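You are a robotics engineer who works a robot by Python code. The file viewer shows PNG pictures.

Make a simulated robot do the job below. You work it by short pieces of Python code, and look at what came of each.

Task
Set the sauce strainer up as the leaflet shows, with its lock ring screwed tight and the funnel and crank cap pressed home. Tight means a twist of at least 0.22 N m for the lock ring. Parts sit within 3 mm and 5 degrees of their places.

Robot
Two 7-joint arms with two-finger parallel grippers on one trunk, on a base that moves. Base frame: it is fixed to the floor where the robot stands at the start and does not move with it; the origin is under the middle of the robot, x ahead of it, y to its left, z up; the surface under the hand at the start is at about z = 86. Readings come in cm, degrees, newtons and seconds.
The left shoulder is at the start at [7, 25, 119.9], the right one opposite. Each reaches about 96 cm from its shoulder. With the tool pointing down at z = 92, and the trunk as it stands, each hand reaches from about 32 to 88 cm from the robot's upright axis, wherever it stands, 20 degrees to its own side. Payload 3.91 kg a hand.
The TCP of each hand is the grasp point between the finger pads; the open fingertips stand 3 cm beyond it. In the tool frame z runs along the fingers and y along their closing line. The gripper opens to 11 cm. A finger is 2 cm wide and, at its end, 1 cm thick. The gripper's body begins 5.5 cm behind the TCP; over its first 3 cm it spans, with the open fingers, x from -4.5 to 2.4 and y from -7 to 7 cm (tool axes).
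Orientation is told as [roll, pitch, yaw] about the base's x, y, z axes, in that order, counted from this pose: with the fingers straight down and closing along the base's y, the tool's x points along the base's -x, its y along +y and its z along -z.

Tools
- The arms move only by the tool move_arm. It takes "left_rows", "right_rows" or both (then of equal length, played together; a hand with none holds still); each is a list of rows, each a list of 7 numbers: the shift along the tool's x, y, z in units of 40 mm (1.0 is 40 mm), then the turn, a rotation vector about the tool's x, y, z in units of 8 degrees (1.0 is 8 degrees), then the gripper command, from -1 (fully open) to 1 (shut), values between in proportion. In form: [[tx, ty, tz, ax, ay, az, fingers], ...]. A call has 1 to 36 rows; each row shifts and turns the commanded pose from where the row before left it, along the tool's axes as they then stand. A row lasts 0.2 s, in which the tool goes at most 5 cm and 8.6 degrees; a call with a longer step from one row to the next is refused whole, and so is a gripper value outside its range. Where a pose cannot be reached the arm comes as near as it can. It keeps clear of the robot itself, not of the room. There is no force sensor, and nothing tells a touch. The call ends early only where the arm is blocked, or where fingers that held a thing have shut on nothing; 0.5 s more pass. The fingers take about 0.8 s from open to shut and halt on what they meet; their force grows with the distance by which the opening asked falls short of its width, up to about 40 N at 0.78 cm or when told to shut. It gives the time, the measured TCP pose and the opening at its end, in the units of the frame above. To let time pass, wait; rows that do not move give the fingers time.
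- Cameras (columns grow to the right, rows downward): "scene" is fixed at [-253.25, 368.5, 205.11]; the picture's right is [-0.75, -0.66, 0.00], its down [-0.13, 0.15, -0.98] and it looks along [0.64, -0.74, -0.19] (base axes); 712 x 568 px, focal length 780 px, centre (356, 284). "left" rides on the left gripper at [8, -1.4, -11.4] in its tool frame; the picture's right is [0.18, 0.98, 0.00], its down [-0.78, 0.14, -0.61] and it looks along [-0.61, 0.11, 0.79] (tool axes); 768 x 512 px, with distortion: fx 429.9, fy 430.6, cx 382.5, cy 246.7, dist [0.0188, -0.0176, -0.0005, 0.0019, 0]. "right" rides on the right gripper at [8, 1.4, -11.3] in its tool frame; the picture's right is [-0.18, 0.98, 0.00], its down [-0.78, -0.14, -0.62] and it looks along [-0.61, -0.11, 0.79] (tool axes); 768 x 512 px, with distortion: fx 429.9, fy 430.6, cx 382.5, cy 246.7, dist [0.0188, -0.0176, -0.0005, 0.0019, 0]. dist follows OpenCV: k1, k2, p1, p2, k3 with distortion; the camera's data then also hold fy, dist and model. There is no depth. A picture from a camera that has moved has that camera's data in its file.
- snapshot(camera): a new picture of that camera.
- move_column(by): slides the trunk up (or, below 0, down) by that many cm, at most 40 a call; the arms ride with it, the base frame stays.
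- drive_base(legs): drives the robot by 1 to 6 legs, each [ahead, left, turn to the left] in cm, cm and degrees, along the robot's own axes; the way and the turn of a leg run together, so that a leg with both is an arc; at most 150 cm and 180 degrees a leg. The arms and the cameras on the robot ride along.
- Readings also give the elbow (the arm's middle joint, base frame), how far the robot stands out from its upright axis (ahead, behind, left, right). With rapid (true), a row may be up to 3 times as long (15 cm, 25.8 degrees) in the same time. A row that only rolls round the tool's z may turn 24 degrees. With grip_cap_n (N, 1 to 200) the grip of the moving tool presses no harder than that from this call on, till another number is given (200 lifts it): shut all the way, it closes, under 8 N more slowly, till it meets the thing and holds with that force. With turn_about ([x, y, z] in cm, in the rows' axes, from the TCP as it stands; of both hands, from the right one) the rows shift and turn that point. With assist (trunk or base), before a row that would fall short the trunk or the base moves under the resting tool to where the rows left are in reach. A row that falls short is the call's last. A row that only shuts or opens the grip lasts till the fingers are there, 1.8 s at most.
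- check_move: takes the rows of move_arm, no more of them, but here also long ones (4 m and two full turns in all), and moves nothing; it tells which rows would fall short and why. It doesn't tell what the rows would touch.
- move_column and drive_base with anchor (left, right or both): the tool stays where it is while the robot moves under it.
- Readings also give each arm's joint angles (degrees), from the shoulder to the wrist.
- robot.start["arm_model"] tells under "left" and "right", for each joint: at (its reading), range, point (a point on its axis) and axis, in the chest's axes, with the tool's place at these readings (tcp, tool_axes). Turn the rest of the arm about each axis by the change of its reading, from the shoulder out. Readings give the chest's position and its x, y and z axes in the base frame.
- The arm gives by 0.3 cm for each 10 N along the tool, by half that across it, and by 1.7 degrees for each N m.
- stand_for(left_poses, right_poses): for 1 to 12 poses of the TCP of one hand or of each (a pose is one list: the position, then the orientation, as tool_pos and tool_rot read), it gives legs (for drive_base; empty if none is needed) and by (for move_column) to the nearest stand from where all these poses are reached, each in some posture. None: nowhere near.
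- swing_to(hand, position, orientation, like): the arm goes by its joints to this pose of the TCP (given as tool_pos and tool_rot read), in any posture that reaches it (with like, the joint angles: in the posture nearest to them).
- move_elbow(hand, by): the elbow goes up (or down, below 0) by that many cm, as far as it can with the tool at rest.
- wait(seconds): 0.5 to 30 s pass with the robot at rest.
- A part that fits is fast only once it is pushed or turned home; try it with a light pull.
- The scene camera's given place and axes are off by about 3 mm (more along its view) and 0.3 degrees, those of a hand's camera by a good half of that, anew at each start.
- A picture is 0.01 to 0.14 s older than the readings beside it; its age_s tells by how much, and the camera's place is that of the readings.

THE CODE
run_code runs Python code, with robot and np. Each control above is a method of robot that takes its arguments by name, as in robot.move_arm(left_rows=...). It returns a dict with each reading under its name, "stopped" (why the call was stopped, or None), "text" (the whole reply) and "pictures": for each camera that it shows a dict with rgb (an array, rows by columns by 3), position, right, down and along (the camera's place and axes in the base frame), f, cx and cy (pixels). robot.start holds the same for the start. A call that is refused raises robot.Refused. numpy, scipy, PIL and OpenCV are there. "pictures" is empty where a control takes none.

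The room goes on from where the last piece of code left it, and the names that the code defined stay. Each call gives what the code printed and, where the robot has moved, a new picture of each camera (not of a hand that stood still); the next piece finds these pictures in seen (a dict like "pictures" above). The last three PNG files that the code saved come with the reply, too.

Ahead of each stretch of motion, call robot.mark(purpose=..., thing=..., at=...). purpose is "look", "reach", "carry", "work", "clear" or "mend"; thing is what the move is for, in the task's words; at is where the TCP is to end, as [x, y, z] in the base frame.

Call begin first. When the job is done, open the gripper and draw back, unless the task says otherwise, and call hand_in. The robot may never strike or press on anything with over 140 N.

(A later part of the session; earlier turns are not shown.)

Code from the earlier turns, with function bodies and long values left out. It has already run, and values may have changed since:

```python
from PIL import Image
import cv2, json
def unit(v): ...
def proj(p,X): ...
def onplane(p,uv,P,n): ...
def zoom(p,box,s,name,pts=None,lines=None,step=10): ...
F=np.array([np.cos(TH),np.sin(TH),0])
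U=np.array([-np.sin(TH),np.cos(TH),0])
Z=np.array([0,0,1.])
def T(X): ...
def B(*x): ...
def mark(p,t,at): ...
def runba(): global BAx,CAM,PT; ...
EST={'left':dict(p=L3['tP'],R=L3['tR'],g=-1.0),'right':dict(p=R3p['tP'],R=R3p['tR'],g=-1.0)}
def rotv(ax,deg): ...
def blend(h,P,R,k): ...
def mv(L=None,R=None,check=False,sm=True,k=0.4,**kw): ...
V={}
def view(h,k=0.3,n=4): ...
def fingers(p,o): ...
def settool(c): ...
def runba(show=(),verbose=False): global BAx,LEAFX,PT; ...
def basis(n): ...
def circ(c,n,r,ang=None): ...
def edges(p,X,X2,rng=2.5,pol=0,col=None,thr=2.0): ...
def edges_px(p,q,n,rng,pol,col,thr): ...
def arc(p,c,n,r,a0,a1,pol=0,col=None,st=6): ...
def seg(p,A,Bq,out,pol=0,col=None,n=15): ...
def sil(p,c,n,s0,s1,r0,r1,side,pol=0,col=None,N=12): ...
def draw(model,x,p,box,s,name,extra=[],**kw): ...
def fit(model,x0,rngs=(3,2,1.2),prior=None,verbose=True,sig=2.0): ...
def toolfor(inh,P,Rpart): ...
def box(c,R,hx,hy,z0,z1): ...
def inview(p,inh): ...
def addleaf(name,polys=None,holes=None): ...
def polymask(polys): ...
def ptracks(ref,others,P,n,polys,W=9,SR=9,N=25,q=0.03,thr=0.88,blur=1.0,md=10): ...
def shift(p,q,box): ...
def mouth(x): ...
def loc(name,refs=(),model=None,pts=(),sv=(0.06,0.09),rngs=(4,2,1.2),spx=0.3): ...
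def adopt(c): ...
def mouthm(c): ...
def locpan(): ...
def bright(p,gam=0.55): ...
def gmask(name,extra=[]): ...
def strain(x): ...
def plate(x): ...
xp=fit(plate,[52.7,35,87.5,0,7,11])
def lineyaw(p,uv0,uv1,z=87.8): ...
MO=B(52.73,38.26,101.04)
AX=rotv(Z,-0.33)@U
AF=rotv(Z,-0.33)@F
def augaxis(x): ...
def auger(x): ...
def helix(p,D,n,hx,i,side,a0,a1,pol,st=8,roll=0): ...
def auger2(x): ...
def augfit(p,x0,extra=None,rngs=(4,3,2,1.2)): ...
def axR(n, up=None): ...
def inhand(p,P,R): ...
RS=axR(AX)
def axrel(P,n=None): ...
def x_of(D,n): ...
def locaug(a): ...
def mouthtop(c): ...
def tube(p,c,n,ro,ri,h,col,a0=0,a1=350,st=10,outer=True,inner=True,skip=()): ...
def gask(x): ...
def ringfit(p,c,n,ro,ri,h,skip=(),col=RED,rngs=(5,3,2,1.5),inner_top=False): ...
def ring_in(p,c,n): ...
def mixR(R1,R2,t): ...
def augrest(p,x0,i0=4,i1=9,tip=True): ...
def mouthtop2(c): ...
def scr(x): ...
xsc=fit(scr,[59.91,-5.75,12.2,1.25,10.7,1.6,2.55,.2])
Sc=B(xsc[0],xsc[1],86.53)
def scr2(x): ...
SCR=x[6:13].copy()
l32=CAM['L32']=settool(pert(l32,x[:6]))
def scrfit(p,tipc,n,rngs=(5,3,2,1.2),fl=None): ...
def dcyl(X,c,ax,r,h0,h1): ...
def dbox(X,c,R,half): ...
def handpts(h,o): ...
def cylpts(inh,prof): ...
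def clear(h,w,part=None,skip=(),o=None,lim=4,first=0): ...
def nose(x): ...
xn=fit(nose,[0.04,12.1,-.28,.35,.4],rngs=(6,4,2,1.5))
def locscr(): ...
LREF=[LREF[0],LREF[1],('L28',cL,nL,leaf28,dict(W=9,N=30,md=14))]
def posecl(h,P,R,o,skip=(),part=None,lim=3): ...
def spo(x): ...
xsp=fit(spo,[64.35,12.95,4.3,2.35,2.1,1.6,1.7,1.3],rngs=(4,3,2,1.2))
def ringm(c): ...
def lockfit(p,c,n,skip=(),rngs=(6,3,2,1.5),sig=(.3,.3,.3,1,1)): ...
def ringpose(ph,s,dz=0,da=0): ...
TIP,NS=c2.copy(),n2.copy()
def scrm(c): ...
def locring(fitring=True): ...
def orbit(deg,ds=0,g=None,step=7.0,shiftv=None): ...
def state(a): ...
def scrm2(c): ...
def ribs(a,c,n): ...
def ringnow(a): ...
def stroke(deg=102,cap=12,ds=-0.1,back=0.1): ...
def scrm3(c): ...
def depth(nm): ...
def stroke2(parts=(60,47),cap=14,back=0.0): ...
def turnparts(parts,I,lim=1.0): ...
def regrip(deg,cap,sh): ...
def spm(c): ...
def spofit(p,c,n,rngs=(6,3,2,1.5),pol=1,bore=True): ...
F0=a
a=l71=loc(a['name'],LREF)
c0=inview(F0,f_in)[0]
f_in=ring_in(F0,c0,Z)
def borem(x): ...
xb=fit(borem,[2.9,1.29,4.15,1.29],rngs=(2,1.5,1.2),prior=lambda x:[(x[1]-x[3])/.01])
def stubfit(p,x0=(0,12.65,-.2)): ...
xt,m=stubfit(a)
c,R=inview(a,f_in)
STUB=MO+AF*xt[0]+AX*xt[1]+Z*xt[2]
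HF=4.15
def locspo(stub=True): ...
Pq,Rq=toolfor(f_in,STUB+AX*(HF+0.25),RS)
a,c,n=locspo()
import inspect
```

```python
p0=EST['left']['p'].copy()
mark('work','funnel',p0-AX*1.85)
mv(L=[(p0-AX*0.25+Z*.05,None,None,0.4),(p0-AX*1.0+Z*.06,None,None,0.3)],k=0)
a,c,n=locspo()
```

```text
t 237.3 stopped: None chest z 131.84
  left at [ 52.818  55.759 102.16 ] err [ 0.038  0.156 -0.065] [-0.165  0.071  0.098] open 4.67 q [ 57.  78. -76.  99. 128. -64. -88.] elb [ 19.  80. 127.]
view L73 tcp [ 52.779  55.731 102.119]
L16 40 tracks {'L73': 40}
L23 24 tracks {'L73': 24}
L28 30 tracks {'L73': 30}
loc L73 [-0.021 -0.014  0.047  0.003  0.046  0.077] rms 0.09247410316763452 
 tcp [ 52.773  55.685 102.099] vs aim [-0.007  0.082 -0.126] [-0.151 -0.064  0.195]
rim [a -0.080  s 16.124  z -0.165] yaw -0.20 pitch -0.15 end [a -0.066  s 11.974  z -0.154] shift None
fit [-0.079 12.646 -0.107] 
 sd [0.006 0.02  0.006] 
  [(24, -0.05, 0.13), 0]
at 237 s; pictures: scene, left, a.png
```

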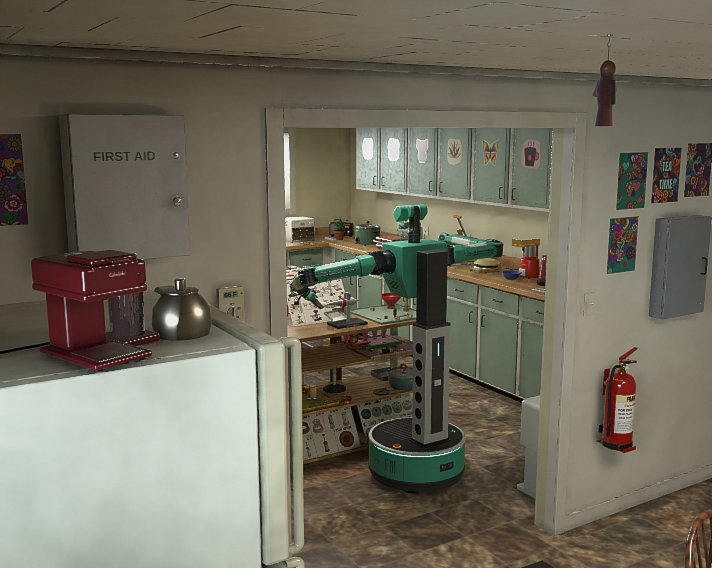

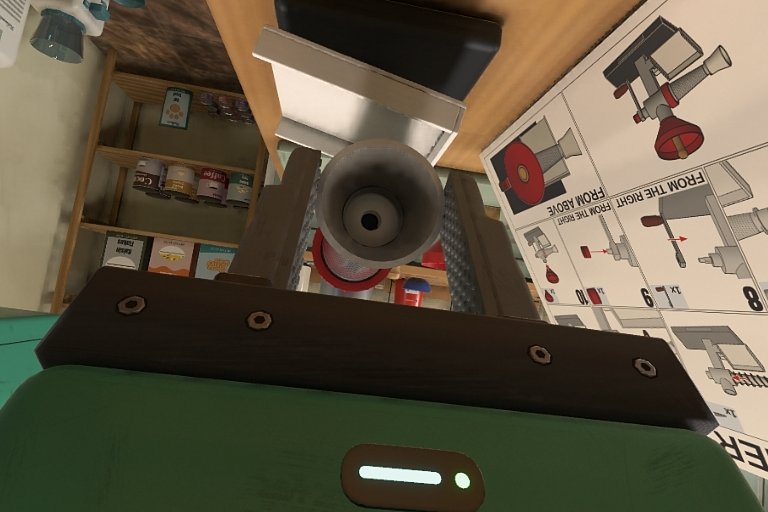

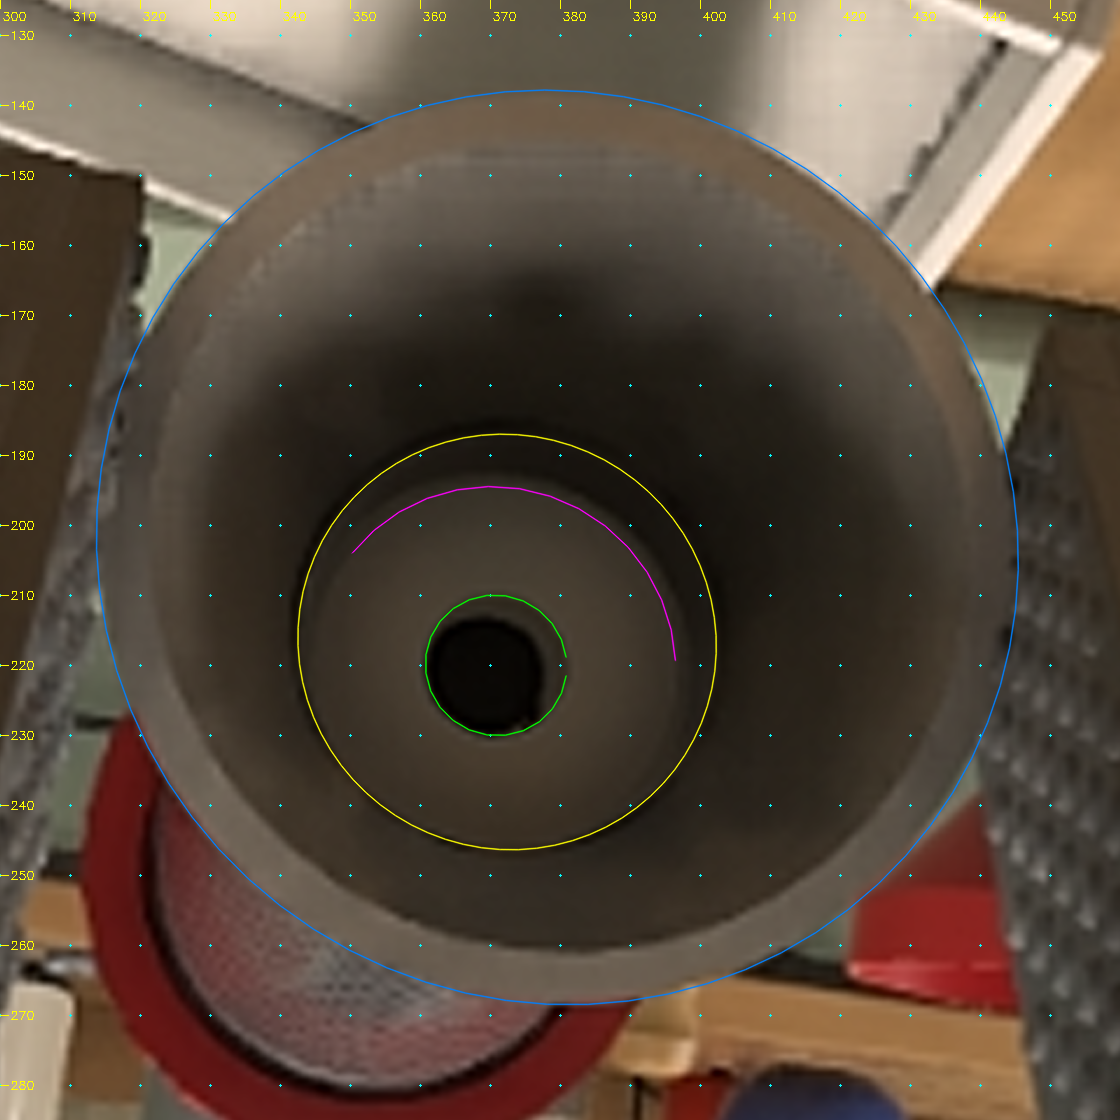

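```python
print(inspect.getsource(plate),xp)
p1=EST['left']['p'].copy()
mv(L=[(p1-AX*0.8+Z*.01,None,None,0.3),(p1-AX*1.2-Z*.08,None,None,0.15)],k=0)
a,c,n=locspo()
def moved(ref,new,P,nn,polys,**kw):
    o=ptracks(ref,[new],P,nn,polys,**kw); d=np.array([T(onplane(CAM[new],ob[1][1],P,nn)-onplane(CAM[ref],ob[0][1],P,nn)) for ob in o]); print('moved',np.median(d,0) if len(d) else None,d.std(0) if len(d) else None); return d
print(shift(V['L73'],a,(330,140,425,165)))
```

```text
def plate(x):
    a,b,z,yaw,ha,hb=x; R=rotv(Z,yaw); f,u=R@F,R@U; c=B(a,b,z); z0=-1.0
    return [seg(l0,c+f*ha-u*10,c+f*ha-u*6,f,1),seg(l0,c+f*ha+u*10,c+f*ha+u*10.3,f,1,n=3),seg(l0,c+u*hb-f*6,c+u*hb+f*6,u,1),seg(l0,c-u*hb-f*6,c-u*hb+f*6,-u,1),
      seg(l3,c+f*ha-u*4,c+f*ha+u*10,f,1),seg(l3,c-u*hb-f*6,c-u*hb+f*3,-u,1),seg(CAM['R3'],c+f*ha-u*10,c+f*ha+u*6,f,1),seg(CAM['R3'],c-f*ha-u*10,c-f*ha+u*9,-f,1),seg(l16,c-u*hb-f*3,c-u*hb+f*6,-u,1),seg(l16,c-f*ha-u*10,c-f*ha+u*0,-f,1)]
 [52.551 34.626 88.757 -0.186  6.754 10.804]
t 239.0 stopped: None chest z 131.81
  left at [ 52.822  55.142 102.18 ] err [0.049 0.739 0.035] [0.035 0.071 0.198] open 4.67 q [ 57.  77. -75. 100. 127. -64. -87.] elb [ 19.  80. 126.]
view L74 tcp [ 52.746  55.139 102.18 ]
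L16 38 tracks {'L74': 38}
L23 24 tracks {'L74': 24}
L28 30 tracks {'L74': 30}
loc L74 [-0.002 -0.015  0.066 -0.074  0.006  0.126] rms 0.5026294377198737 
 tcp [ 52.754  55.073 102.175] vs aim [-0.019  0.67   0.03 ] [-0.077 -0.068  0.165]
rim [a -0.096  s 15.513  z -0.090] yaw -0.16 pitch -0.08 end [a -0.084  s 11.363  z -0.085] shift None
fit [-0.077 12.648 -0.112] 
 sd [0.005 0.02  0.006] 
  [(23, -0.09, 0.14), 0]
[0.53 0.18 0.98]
at 239 s; pictures: scene, left, a.png
```

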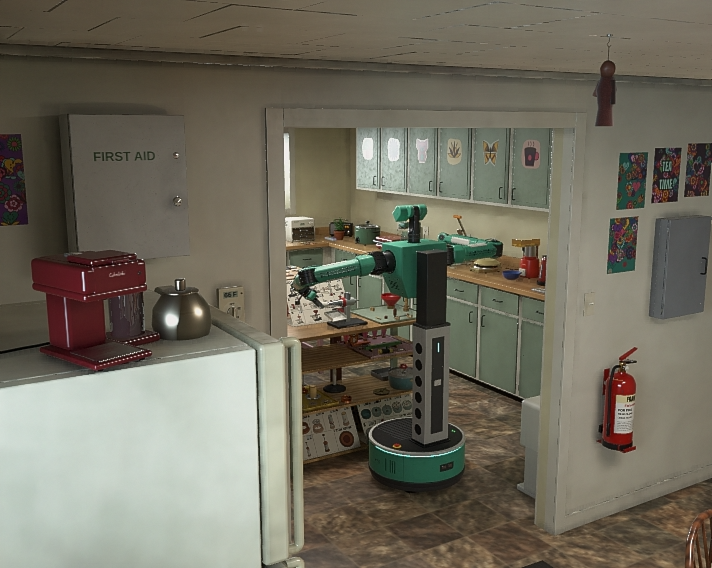

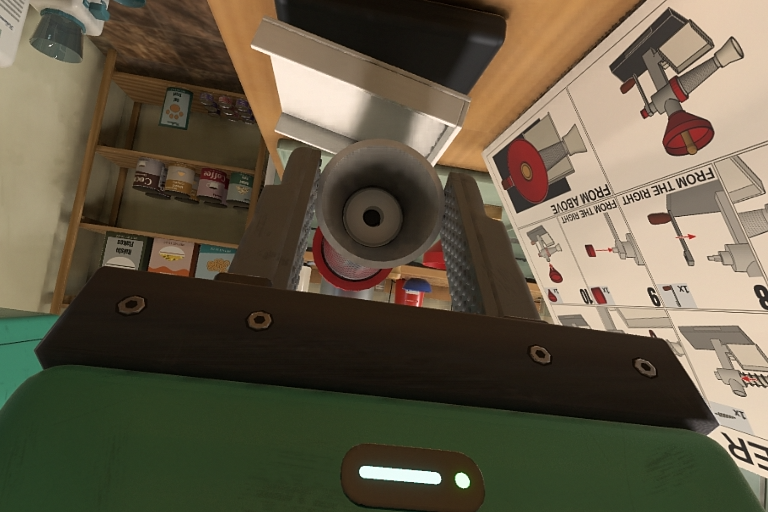

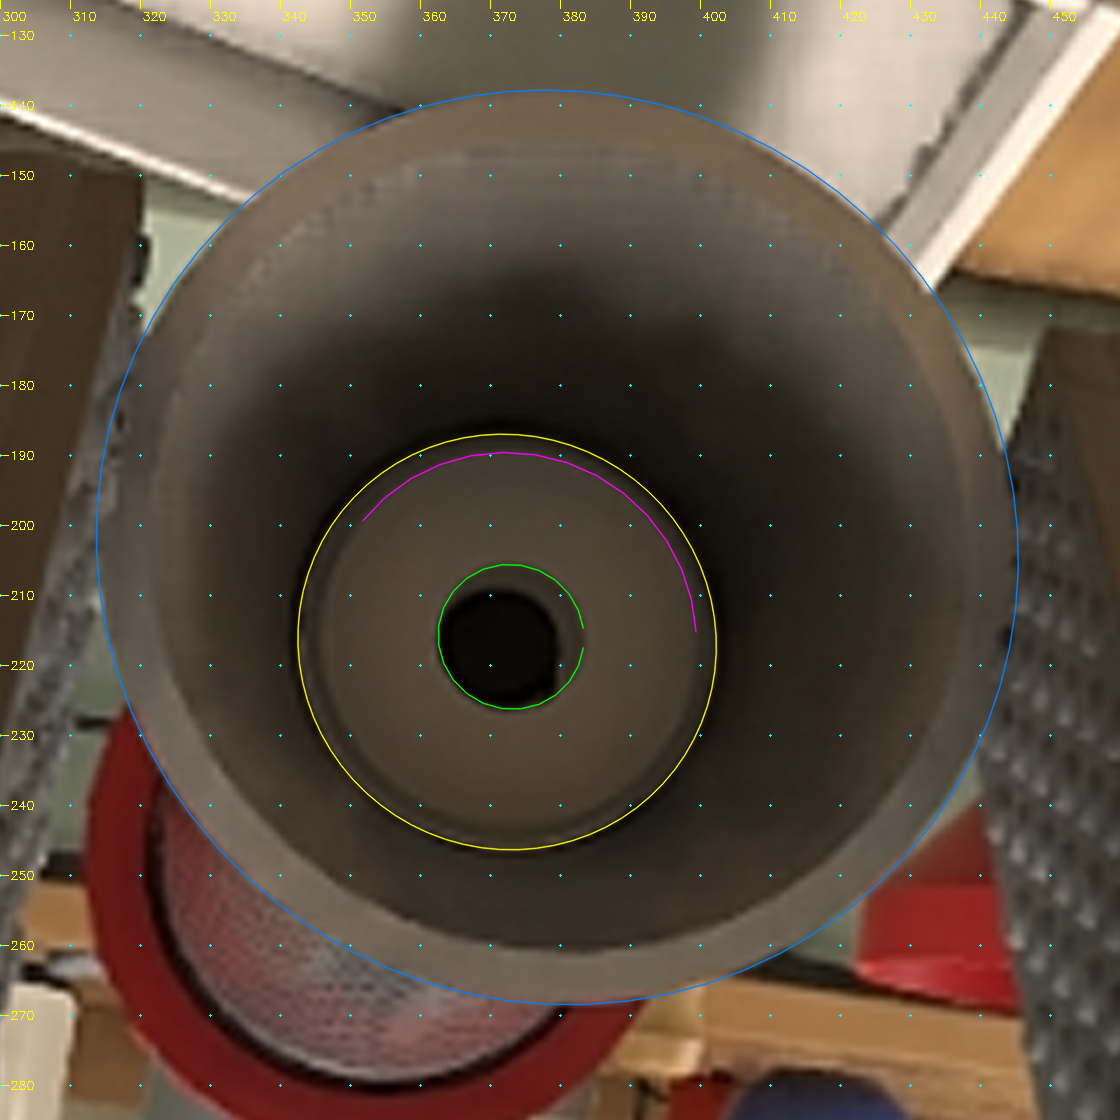

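```python
l73=CAM['L73']; l74=CAM['L74']
def platem(p):
    def m(x):
        a_,b_,z_,yaw,ha,hb=xp; R=rotv(Z,yaw); f,u=R@F,R@U; c=B(a_+x[0],b_+x[1],z_+x[2])
        return [seg(p,c+f*ha+u*3,c+f*ha+u*9.5,f,1)]
    return m
a_,b_,z_,yaw,ha,hb=xp
for nm,f in (('L73','a.png'),('L74','b.png')):
    zoom(bright(CAM[nm]),(230,0,530,170),4,f,lines=box(B(a_,b_,z_),rotv(Z,yaw)@np.array([F,U,Z]).T,ha,hb,-1.2,0),step=20)
# pan end face
for nm in ('L72','L73','L74'):
    print(nm,T(CAM[nm]['position']))
d=moved('L73','L74',B(52,50,93),U,[[(240,10),(480,90),(480,145),(240,70)]],W=6,N=12,md=8)
print(d)
```

```text
L72 [ 51.336  70.567 104.337]
L73 [ 51.364  69.555 104.38 ]
L74 [ 51.353  68.941 104.474]
L73 8 tracks {'L74': 8}
moved [ 0.019 -0.     0.026] [0.081 0.    0.016]
[[ 0.024 -0.     0.025]
 [ 0.038 -0.     0.041]
 [ 0.013 -0.     0.027]
 [-0.081 -0.     0.014]
 [-0.015 -0.     0.022]
 [ 0.064 -0.     0.031]
 [-0.191 -0.    -0.018]
 [ 0.062  0.     0.026]]
at 239 s; pictures: a.png, b.png
```

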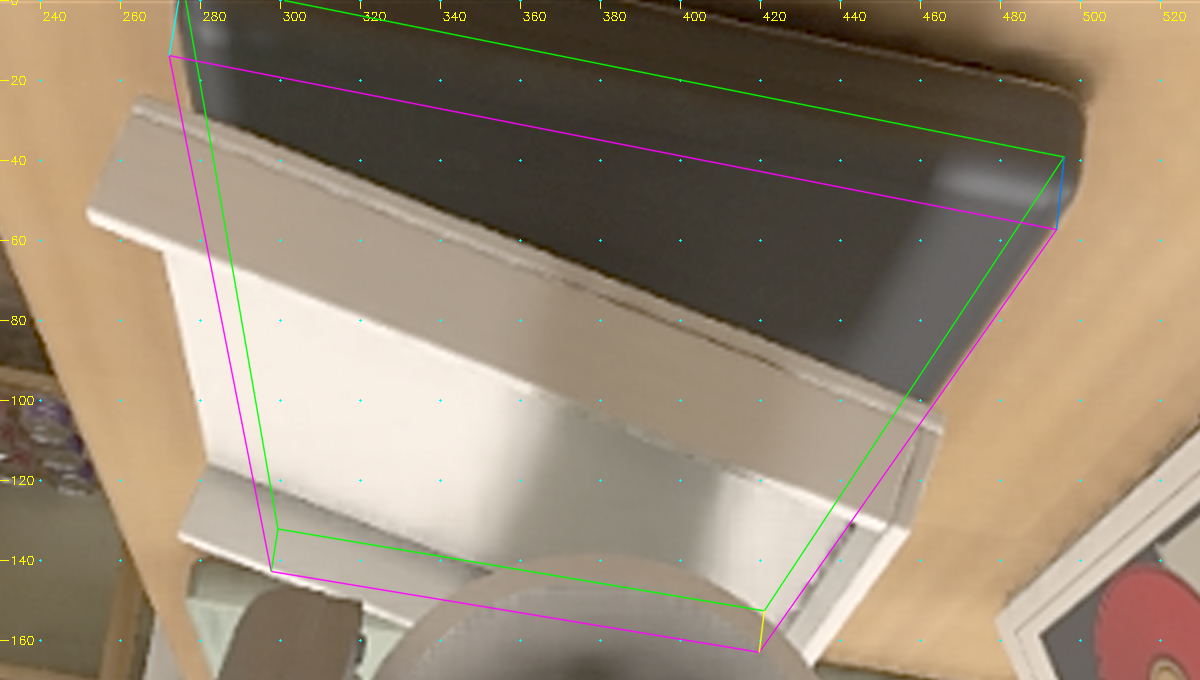

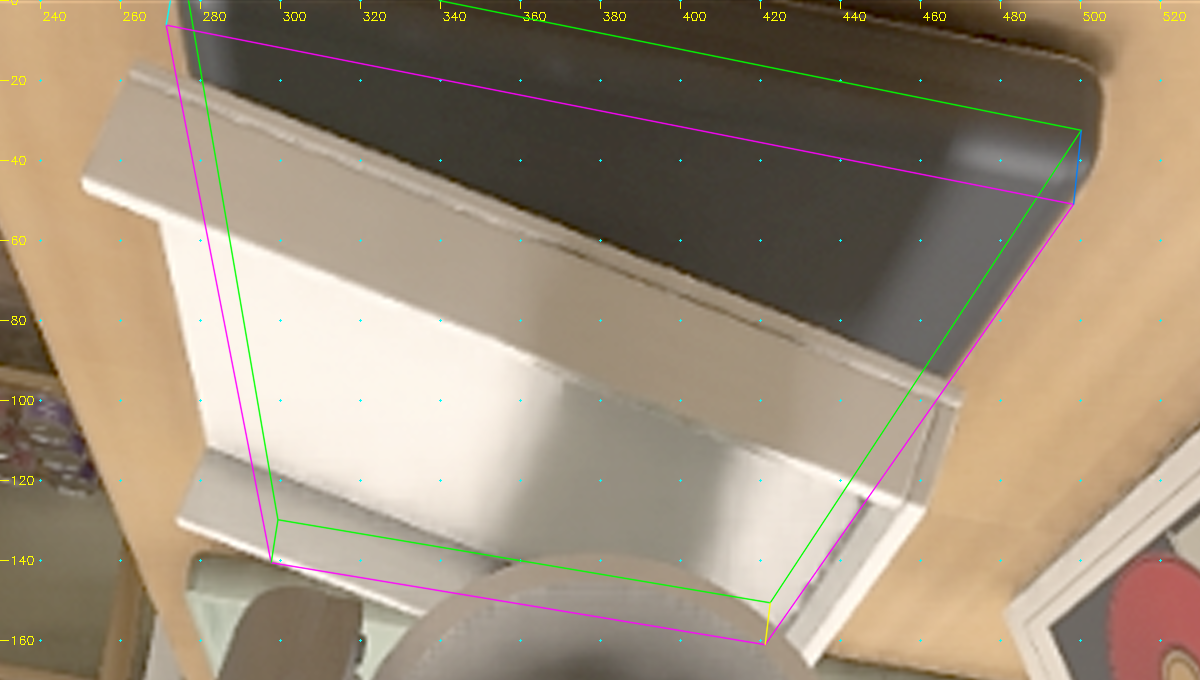

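```python
p2=EST['left']['p'].copy()
mv(L=[(p2-AX*0.42-Z*.1,None,None,0.15)],k=0)
a,c,n=locspo()
print(shift(V['L73'],a,(330,140,425,165)))
d=moved('L73',a['name'],B(52,50,93),U,[[(240,10),(480,90),(480,145),(240,70)]],W=6,N=12,md=8)
```

```text
t 240.1 stopped: None chest z 131.78
  left at [ 52.815  55.13  102.18 ] err [0.045 1.147 0.135] [0.035 0.071 0.098] open 4.67 q [ 57.  77. -75. 100. 127. -64. -86.] elb [ 19.  80. 126.]
view L75 tcp [ 52.728  55.109 102.154]
L16 38 tracks {'L75': 38}
L23 24 tracks {'L75': 24}
L28 30 tracks {'L75': 30}
loc L75 [ 0.001  0.028  0.042 -0.013  0.057  0.09 ] rms 0.5091300281939922 
 tcp [ 52.753  55.066 102.177] vs aim [-0.017  1.083  0.132] [ 0.08  -0.076  0.188]
rim [a -0.096  s 15.509  z -0.092] yaw -0.19 pitch 0.08 end [a -0.083  s 11.359  z -0.098] shift None
fit [-0.075 12.647 -0.112] 
 sd [0.005 0.02  0.006] 
  [(23, -0.06, 0.1), 0]
[ 0.48 -0.2   0.98]
L73 7 tracks {'L75': 7}
moved [ 0.022 -0.     0.03 ] [0.045 0.    0.01 ]
at 240 s; pictures: scene, a.png
```

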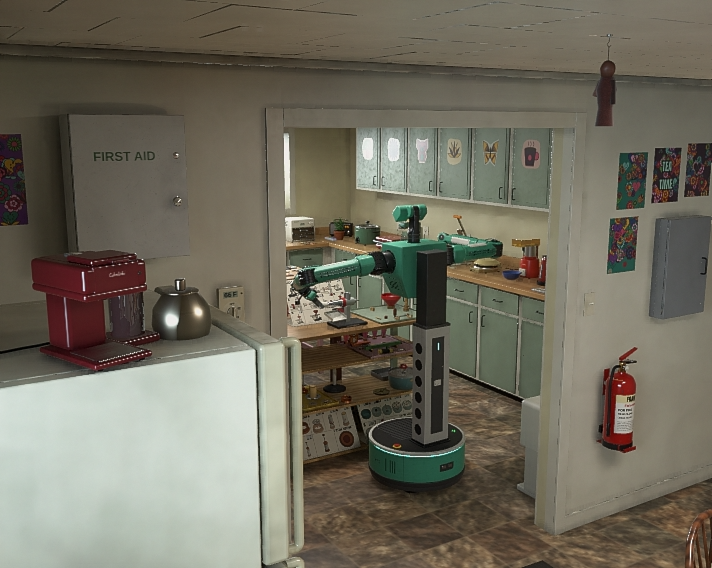

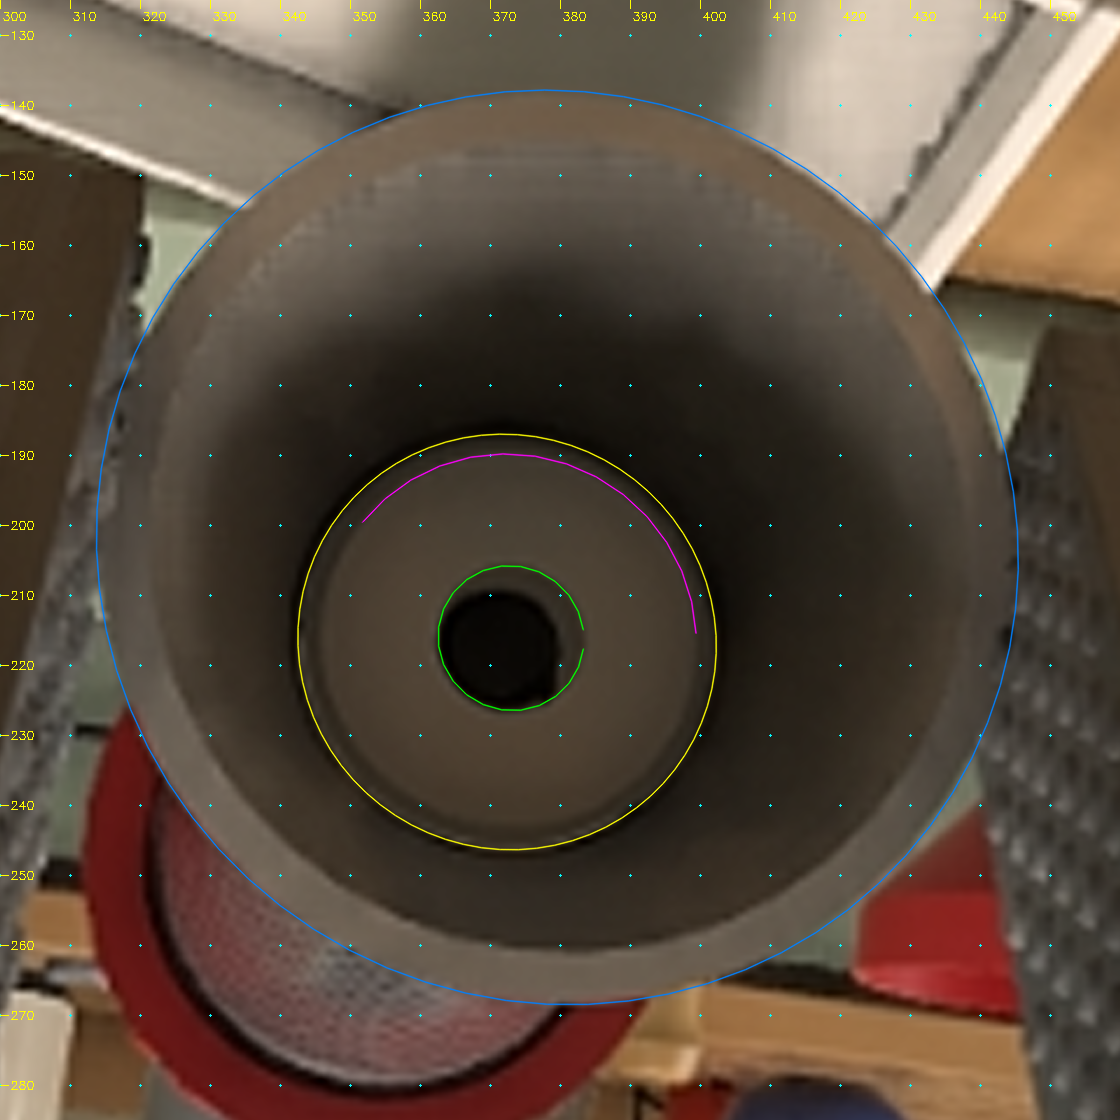

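```python
print('xb',xb,'xn',xn,'xsp',xsp,'xsc',xsc,'HF',HF,'SCR',SCR if len(str(SCR))<400 else '', 'TIP',TIP,'NS',NS)
ims=[cv2.resize(bright(CAM[k],.7)['rgb'],None,fx=.66,fy=.66,interpolation=cv2.INTER_AREA) for k in ('L0','L19','L31','L32','L35','L38','L39','L68','L69')]
Image.fromarray(np.vstack([np.hstack(ims[i:i+3]) for i in (0,3,6)])).save('a.png')
ims=[cv2.resize(bright(CAM[k],.7)['rgb'],None,fx=.66,fy=.66,interpolation=cv2.INTER_AREA) for k in ('R0','R1','R2','R3','R5','R18','R26','L25','L70')]
Image.fromarray(np.vstack([np.hstack(ims[i:i+3]) for i in (0,3,6)])).save('b.png')
```

```text
xb [2.868 1.284 4.127 1.285] xn [ 0.078 12.106 -0.21   0.302  0.316] xsp [64.218 13.056  4.142  2.412  2.116  1.719  1.315  1.28 ] xsc [59.891 -5.82  12.329  1.158 10.787  1.634  2.552  0.303] HF 4.15 SCR [12.348  0.435  1.145 10.828  1.644  2.54   0.3  ] TIP [ 65.585  32.982 100.713] NS [ 0.307  0.952 -0.015]
at 240 s; pictures: a.png, b.png
```

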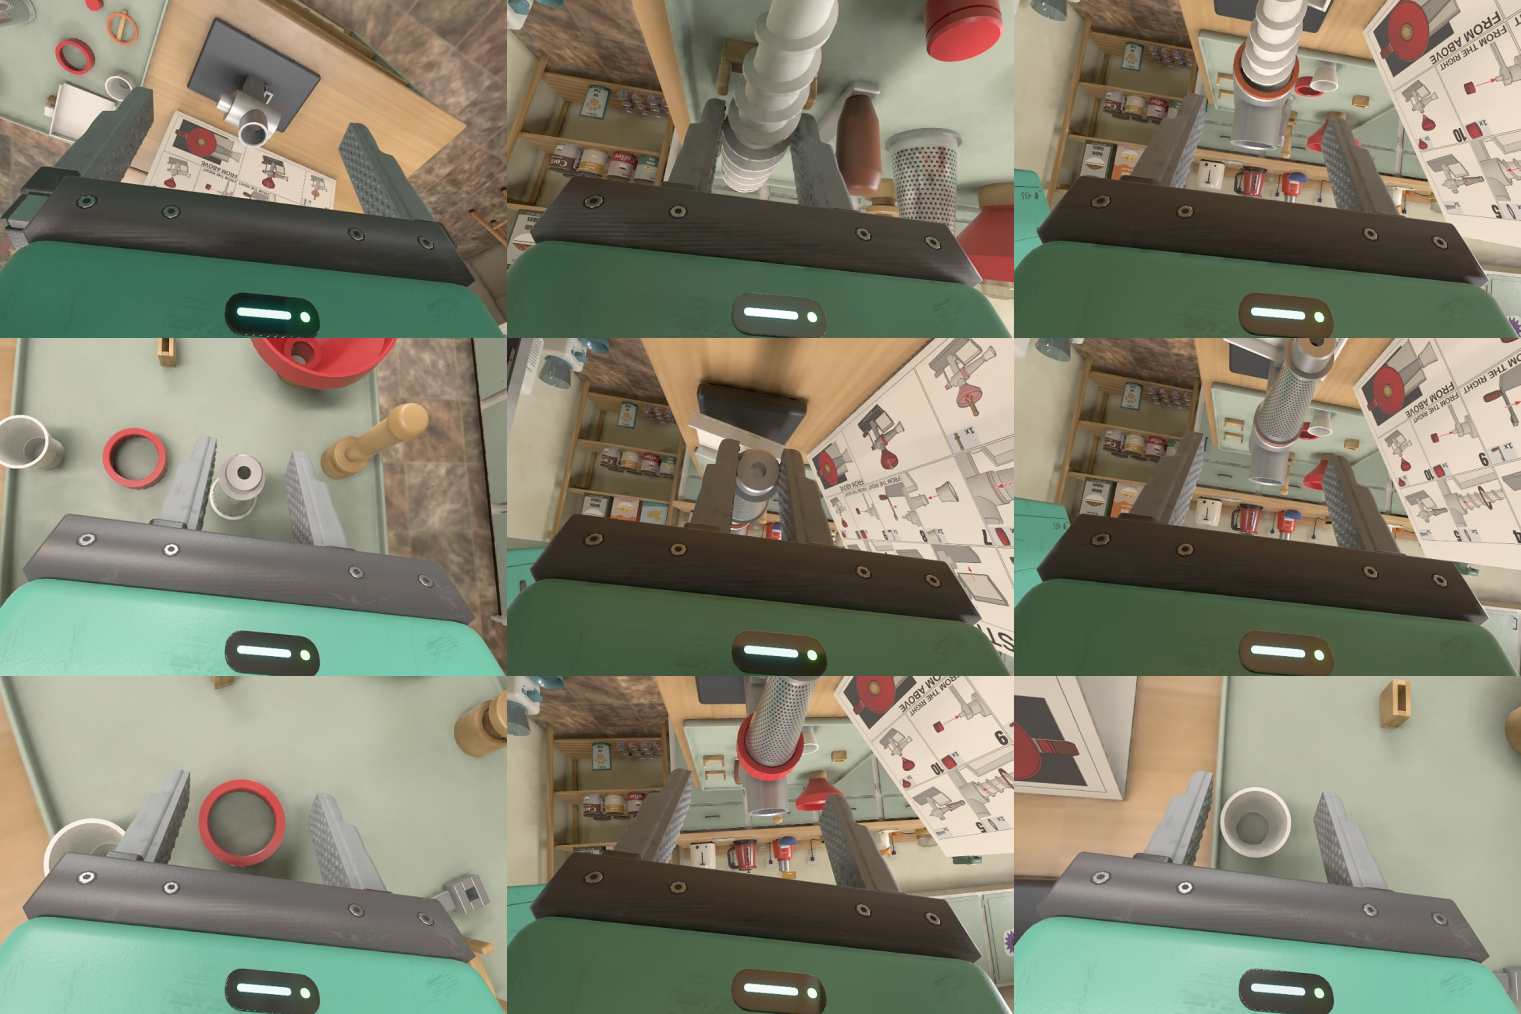

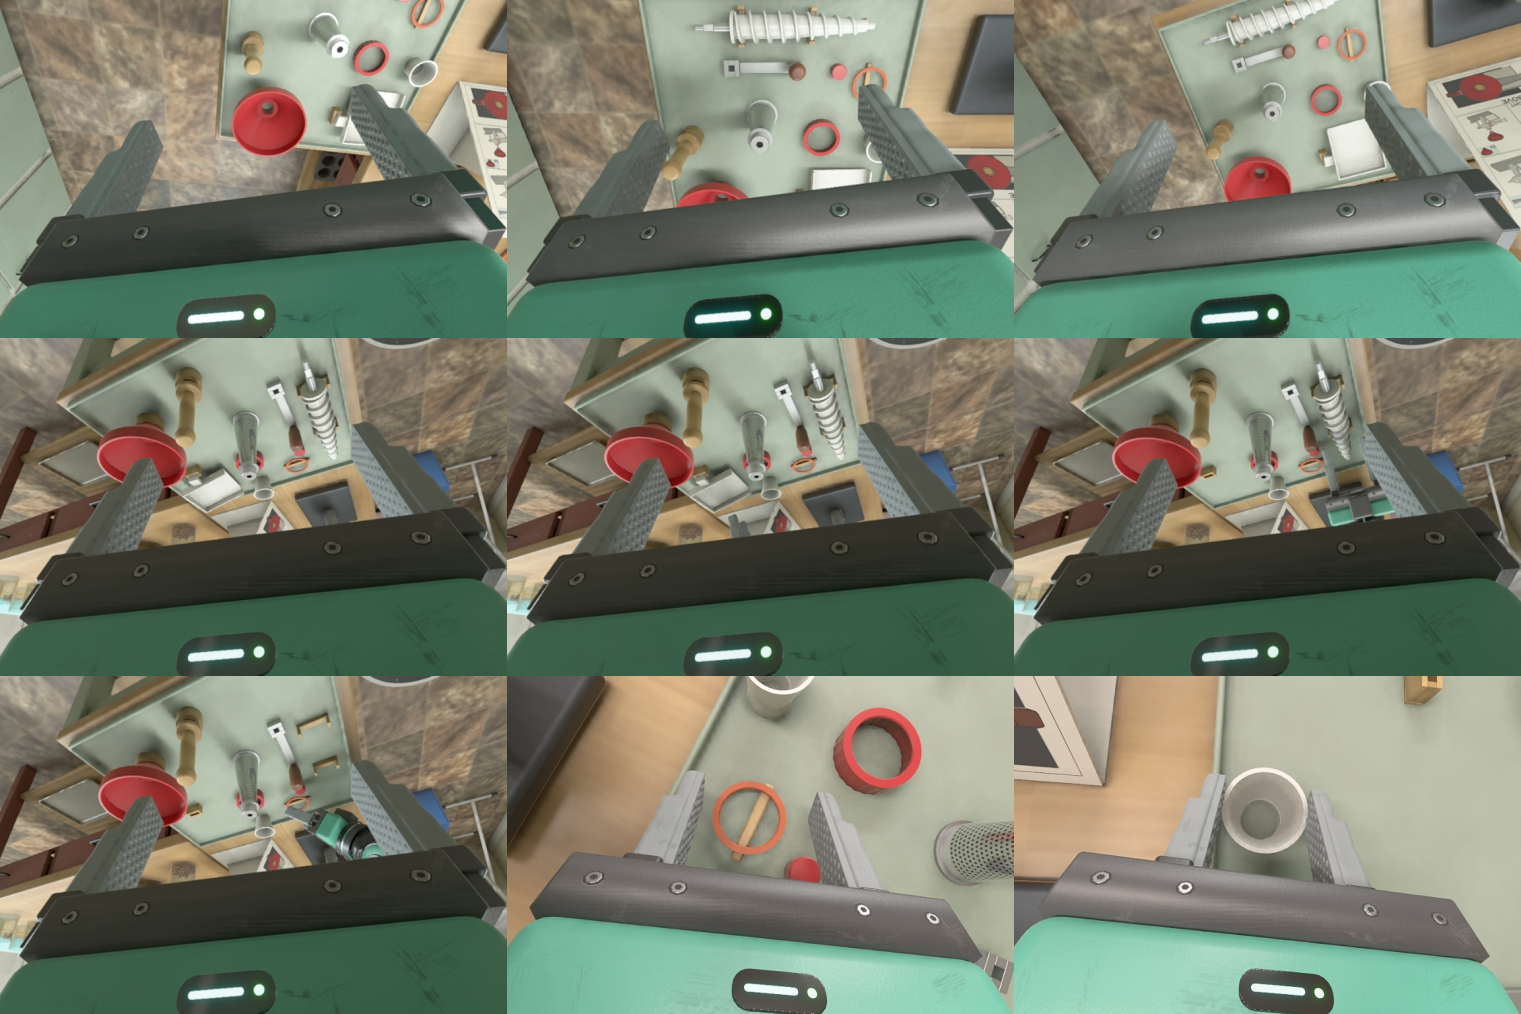

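```python
l75=CAM['L75']; pn_=l75['tP'].copy()
mv(L=[(pn_-AX*0.05+Z*.03,None,None,0.5)],k=0)
mv(L=[(pn_+AX*0.0+Z*.03,None,None),(pn_+AX*0.0+Z*.03,None,None),(pn_+AX*0.6+Z*.03,None,None,0.2)],k=0,grip_cap_n=3)
a,c,n=locspo()
cc,nn,m,x=spofit(a,*( (inview(l75,f_in)[0],AX)),pol=0,bore=False); print('rim now',axrel(cc,nn))
draw(m,x,a,(300,125,460,285),7,'a.png',extra=[circ(inview(l75,f_in)[0],AX,2.397)])
```

```text
t 241.2 stopped: None chest z 131.76
  left at [ 52.834  55.136 102.18 ] err [ 0.081  0.12  -0.027] [-0.065  0.071 -0.002] open 4.67 q [ 57.  77. -75.  99. 127. -64. -87.] elb [ 19.  80. 126.]
t 243.1 stopped: None chest z 131.76
  left at [ 52.718  55.812 102.03 ] err [-0.039  0.146 -0.177] [0.035 0.141 0.027] open 4.73 q [ 56.  78. -75.  99. 128. -64. -88.] elb [ 19.  80. 126.]
view L76 tcp [ 52.68   55.704 102.041]
L16 39 tracks {'L76': 39}
L23 23 tracks {'L76': 23}
L28 30 tracks {'L76': 30}
loc L76 [ 0.004  0.058  0.001 -0.065  0.089  0.091] rms 0.08433880323872706 
 tcp [ 52.716  55.697 102.109] vs aim [-0.04   0.031 -0.098] [-0.022  0.023  0.122]
rim [a -0.140  s 16.138  z -0.157] yaw -0.12 pitch -0.02 end [a -0.131  s 11.988  z -0.155] shift None
fit [-0.076 12.647 -0.112] 
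 sd [0.005 0.02  0.006] 
  [(24, -0.07, 0.1), 0]
fit [ 0.127  0.549 -0.065 -0.162 -0.386] 
 sd [0.007 0.025 0.004 0.531 0.548] 
  [(32, 0.12, 0.17), (35, -0.11, 0.17)]
rim now [a -0.141  s 16.071  z -0.157] yaw -0.16 pitch -0.39
at 243 s; pictures: scene, left, a.png
```

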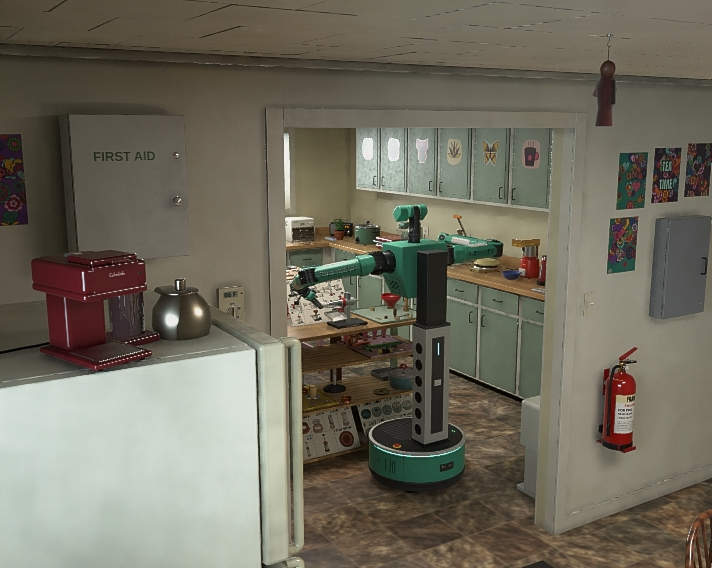

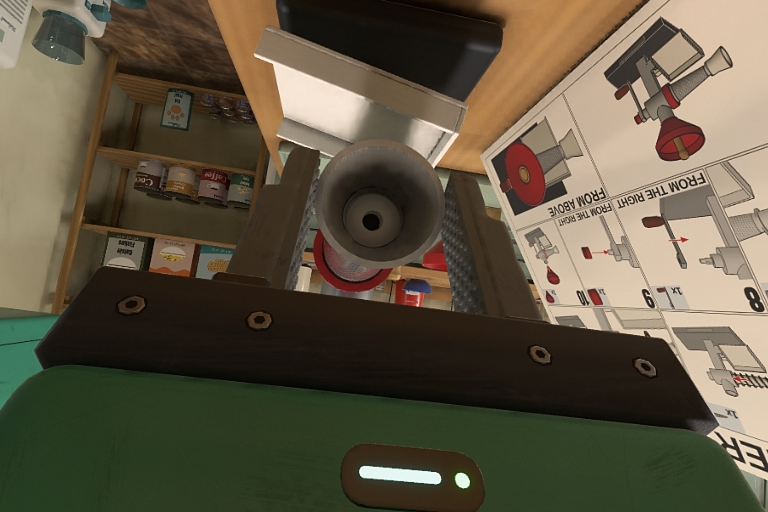

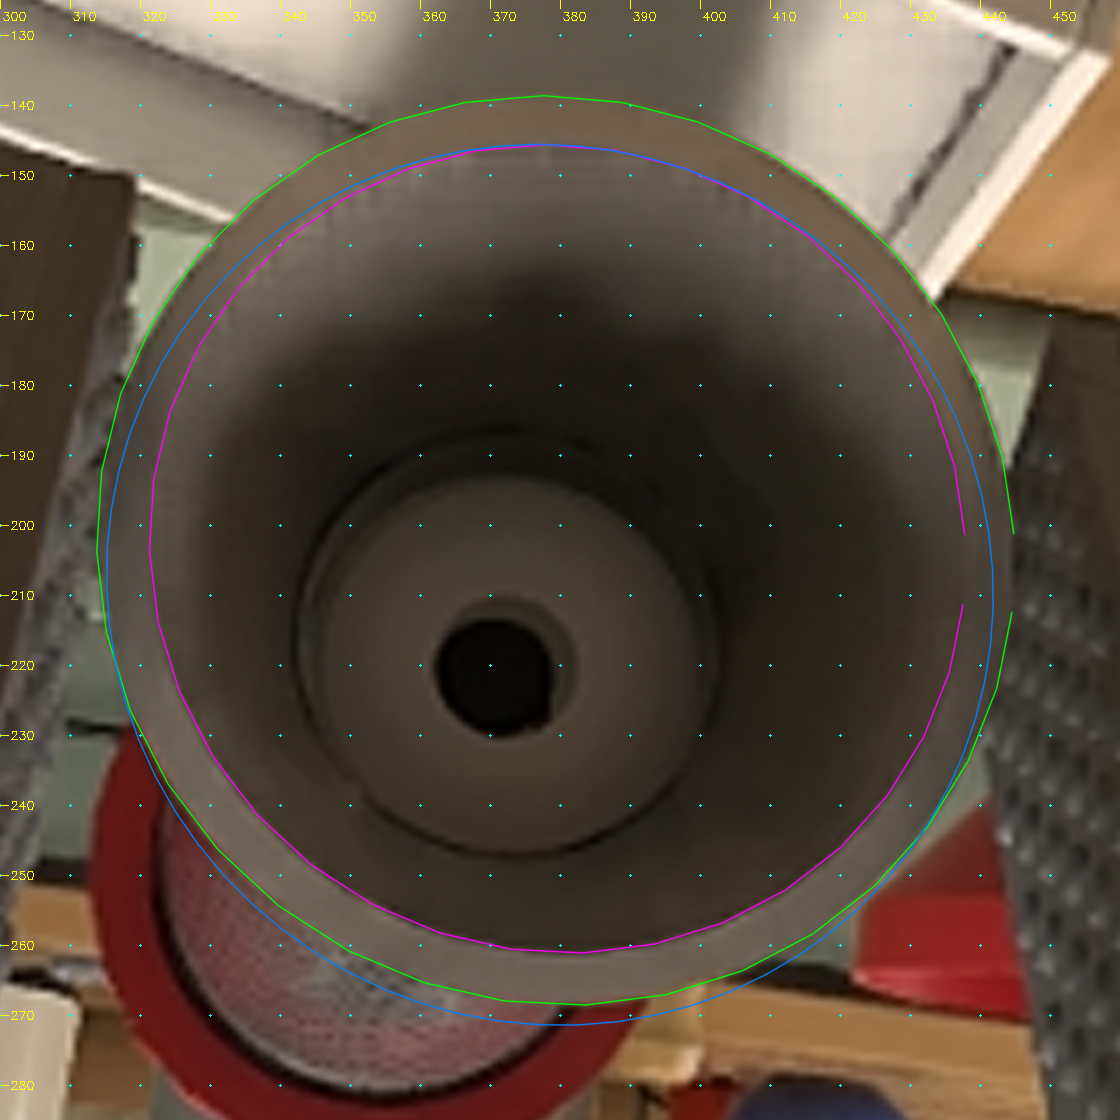

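```python
l76=CAM['L76']
for p in (l73,l74,l75,l76):
    c0_,R_=inview(p,f_in); cc,nn,m,x=spofit(p,c0_,R_[:,1],rngs=(2,1.5),pol=0,bore=False); print(p['name'],'slip',T(cc-c0_))
def stubdraw(k,f,tip=None):
    p=CAM[k]; tip=TIP if tip is None else tip; q=proj(p,tip-NS*.8)[0].astype(int); w=60
    zoom(bright(p,.7),(q[0]-w,q[1]-w,q[0]+w,q[1]+w),8,f,lines=[circ(tip,NS,1.145),circ(tip-NS*1.52,NS,1.25),circ(tip-NS*1.52,NS,1.644)])
for k in ['L%d'%i for i in range(36,73)]:
    p=CAM[k]; d=unit(p['position']-TIP); print(k,round(np.degrees(np.arccos(d@NS))),proj(p,TIP)[0].round(),end=' | ')
p=l32; tip=Sc+Z*SCR[0]; q=proj(p,tip)[0].astype(int)
zoom(p,(q[0]-50,q[1]-45,q[0]+50,q[1]+55),9,'a.png',lines=[circ(tip,Z,1.145),circ(tip-Z*1.52,Z,1.25),circ(tip-Z*1.52,Z,1.644)])
p=CAM['R26']; q=proj(p,tip)[0].astype(int)
zoom(p,(q[0]-25,q[1]-35,q[0]+25,q[1]+15),16,'b.png',lines=[circ(tip,Z,1.145),circ(tip-Z*1.52,Z,1.25),circ(tip-Z*1.52,Z,1.644)])
stubdraw('L38','c.png')
for k in CAM:
    p=CAM[k]
    if int(k[1:])<33:
        d=unit(p['position']-tip); print(k,round(np.degrees(np.arccos(d@Z))),proj(p,tip)[0].round(),round(np.linalg.norm(p['position']-tip)),end=' | ')
```

```text
fit [-0.004 -0.001 -0.     0.123 -0.888] 
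 sd [0.007 0.025 0.005 0.508 0.545] 
  [(31, 0.12, 0.28), (33, -0.1, 0.16)]
L73 slip [-0.003 -0.002 -0.   ]
fit [-0.009 -0.021 -0.001 -0.122 -0.698] 
 sd [0.007 0.025 0.005 0.508 0.55 ] 
  [(31, 0.13, 0.25), (36, -0.1, 0.13)]
L74 slip [-0.002 -0.022 -0.001]
fit [-0.011 -0.03  -0.004 -0.16  -0.633] 
 sd [0.007 0.024 0.004 0.496 0.541] 
  [(32, 0.13, 0.25), (36, -0.1, 0.13)]
L75 slip [-0.002 -0.032 -0.004]
fit [-0.018 -0.049  0.002 -0.081 -0.583] 
 sd [0.007 0.025 0.004 0.518 0.545] 
  [(33, 0.1, 0.24), (35, -0.12, 0.13)]
L76 slip [-0.003 -0.052  0.002]
L36 15 [376. 203.] | L37 16 [379. 194.] | L38 40 [457.   1.] | L39 166 [-10000. -10000.] | L40 169 [-10000. -10000.] | L41 13 [374. 216.] | L42 37 [476.  45.] | L43 43 [510. -11.] | L44 47 [533. -45.] | L45 48 [502. -73.] | L46 50 [553. -75.] | L47 50 [ 513. -103.] | L48 47 [548. -44.] | L49 49 [513. -88.] | L50 48 [548. -50.] | L51 50 [521. -94.] | L52 50 [561. -74.] | L53 51 [ 525. -109.] | L54 50 [560. -67.] | L55 51 [ 527. -112.] | L56 51 [577. -79.] | L57 52 [554. -98.] | L58 53 [ 533. -132.] | L59 52 [ 532. -131.] | L60 49 [572. -57.] | L61 51 [555. -87.] | L62 52 [559. -95.] | L63 52 [ 547. -107.] | L64 50 [531. -95.] | L65 51 [573. -86.] | L66 53 [ 563. -108.] | L67 53 [ 548. -123.] | L68 47 [461. -82.] | L69 162 [-4059.  1084.] | L70 165 [-10000. -10000.] | L71 13 [373. 225.] | L72 12 [372. 219.] | L3 67 [210. 333.] 75 | L1 63 [-240.  -57.] 61 | L0 44 [-57.  39.] 58 | R0 23 [515.  75.] 46 | R2 18 [391. 172.] 47 | R1 24 [383. 219.] 36 | L2 53 [-151. -156.] 67 | R3 55 [377. 209.] 46 | L4 65 [-2520. -1719.] 20 | R5 55 [378. 211.] 46 | L6 81 [-10000. -10000.] 18 | L7 80 [-1185.   152.] 61 | L8 80 [-1100.   168.] 57 | L9 80 [-1051.   176.] 58 | L10 81 [-1133.   171.] 57 | L11 81 [-1146.   173.] 57 | L12 81 [-1128.   178.]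 57 | L13 81 [-1155.   185.] 57 | L14 83 [-1268.   224.] 57 | L15 83 [-1256.   216.] 57 | L16 77 [307. 323.] 72 | L17 87 [617. 377.] 25 | R18 55 [378. 209.] 46 | L19 97 [644. 485.] 24 | L20 83 [378. 330.] 74 | L21 83 [382. 326.] 68 | L22 82 [383. 325.] 67 | L23 82 [389. 320.] 61 | L24 82 [388. 320.] 61 | L25 67 [1095.  240.] 20 | R26 55 [378. 210.] 46 | L27 76 [1441.  213.] 19 | L28 85 [385. 266.] 75 | L29 85 [400. 259.] 63 | L30 85 [401. 259.] 61 | L31 80 [400. 222.] 67 | L32 13 [370. 204.] 19 |
at 243 s; pictures: a.png, b.png, c.png
```

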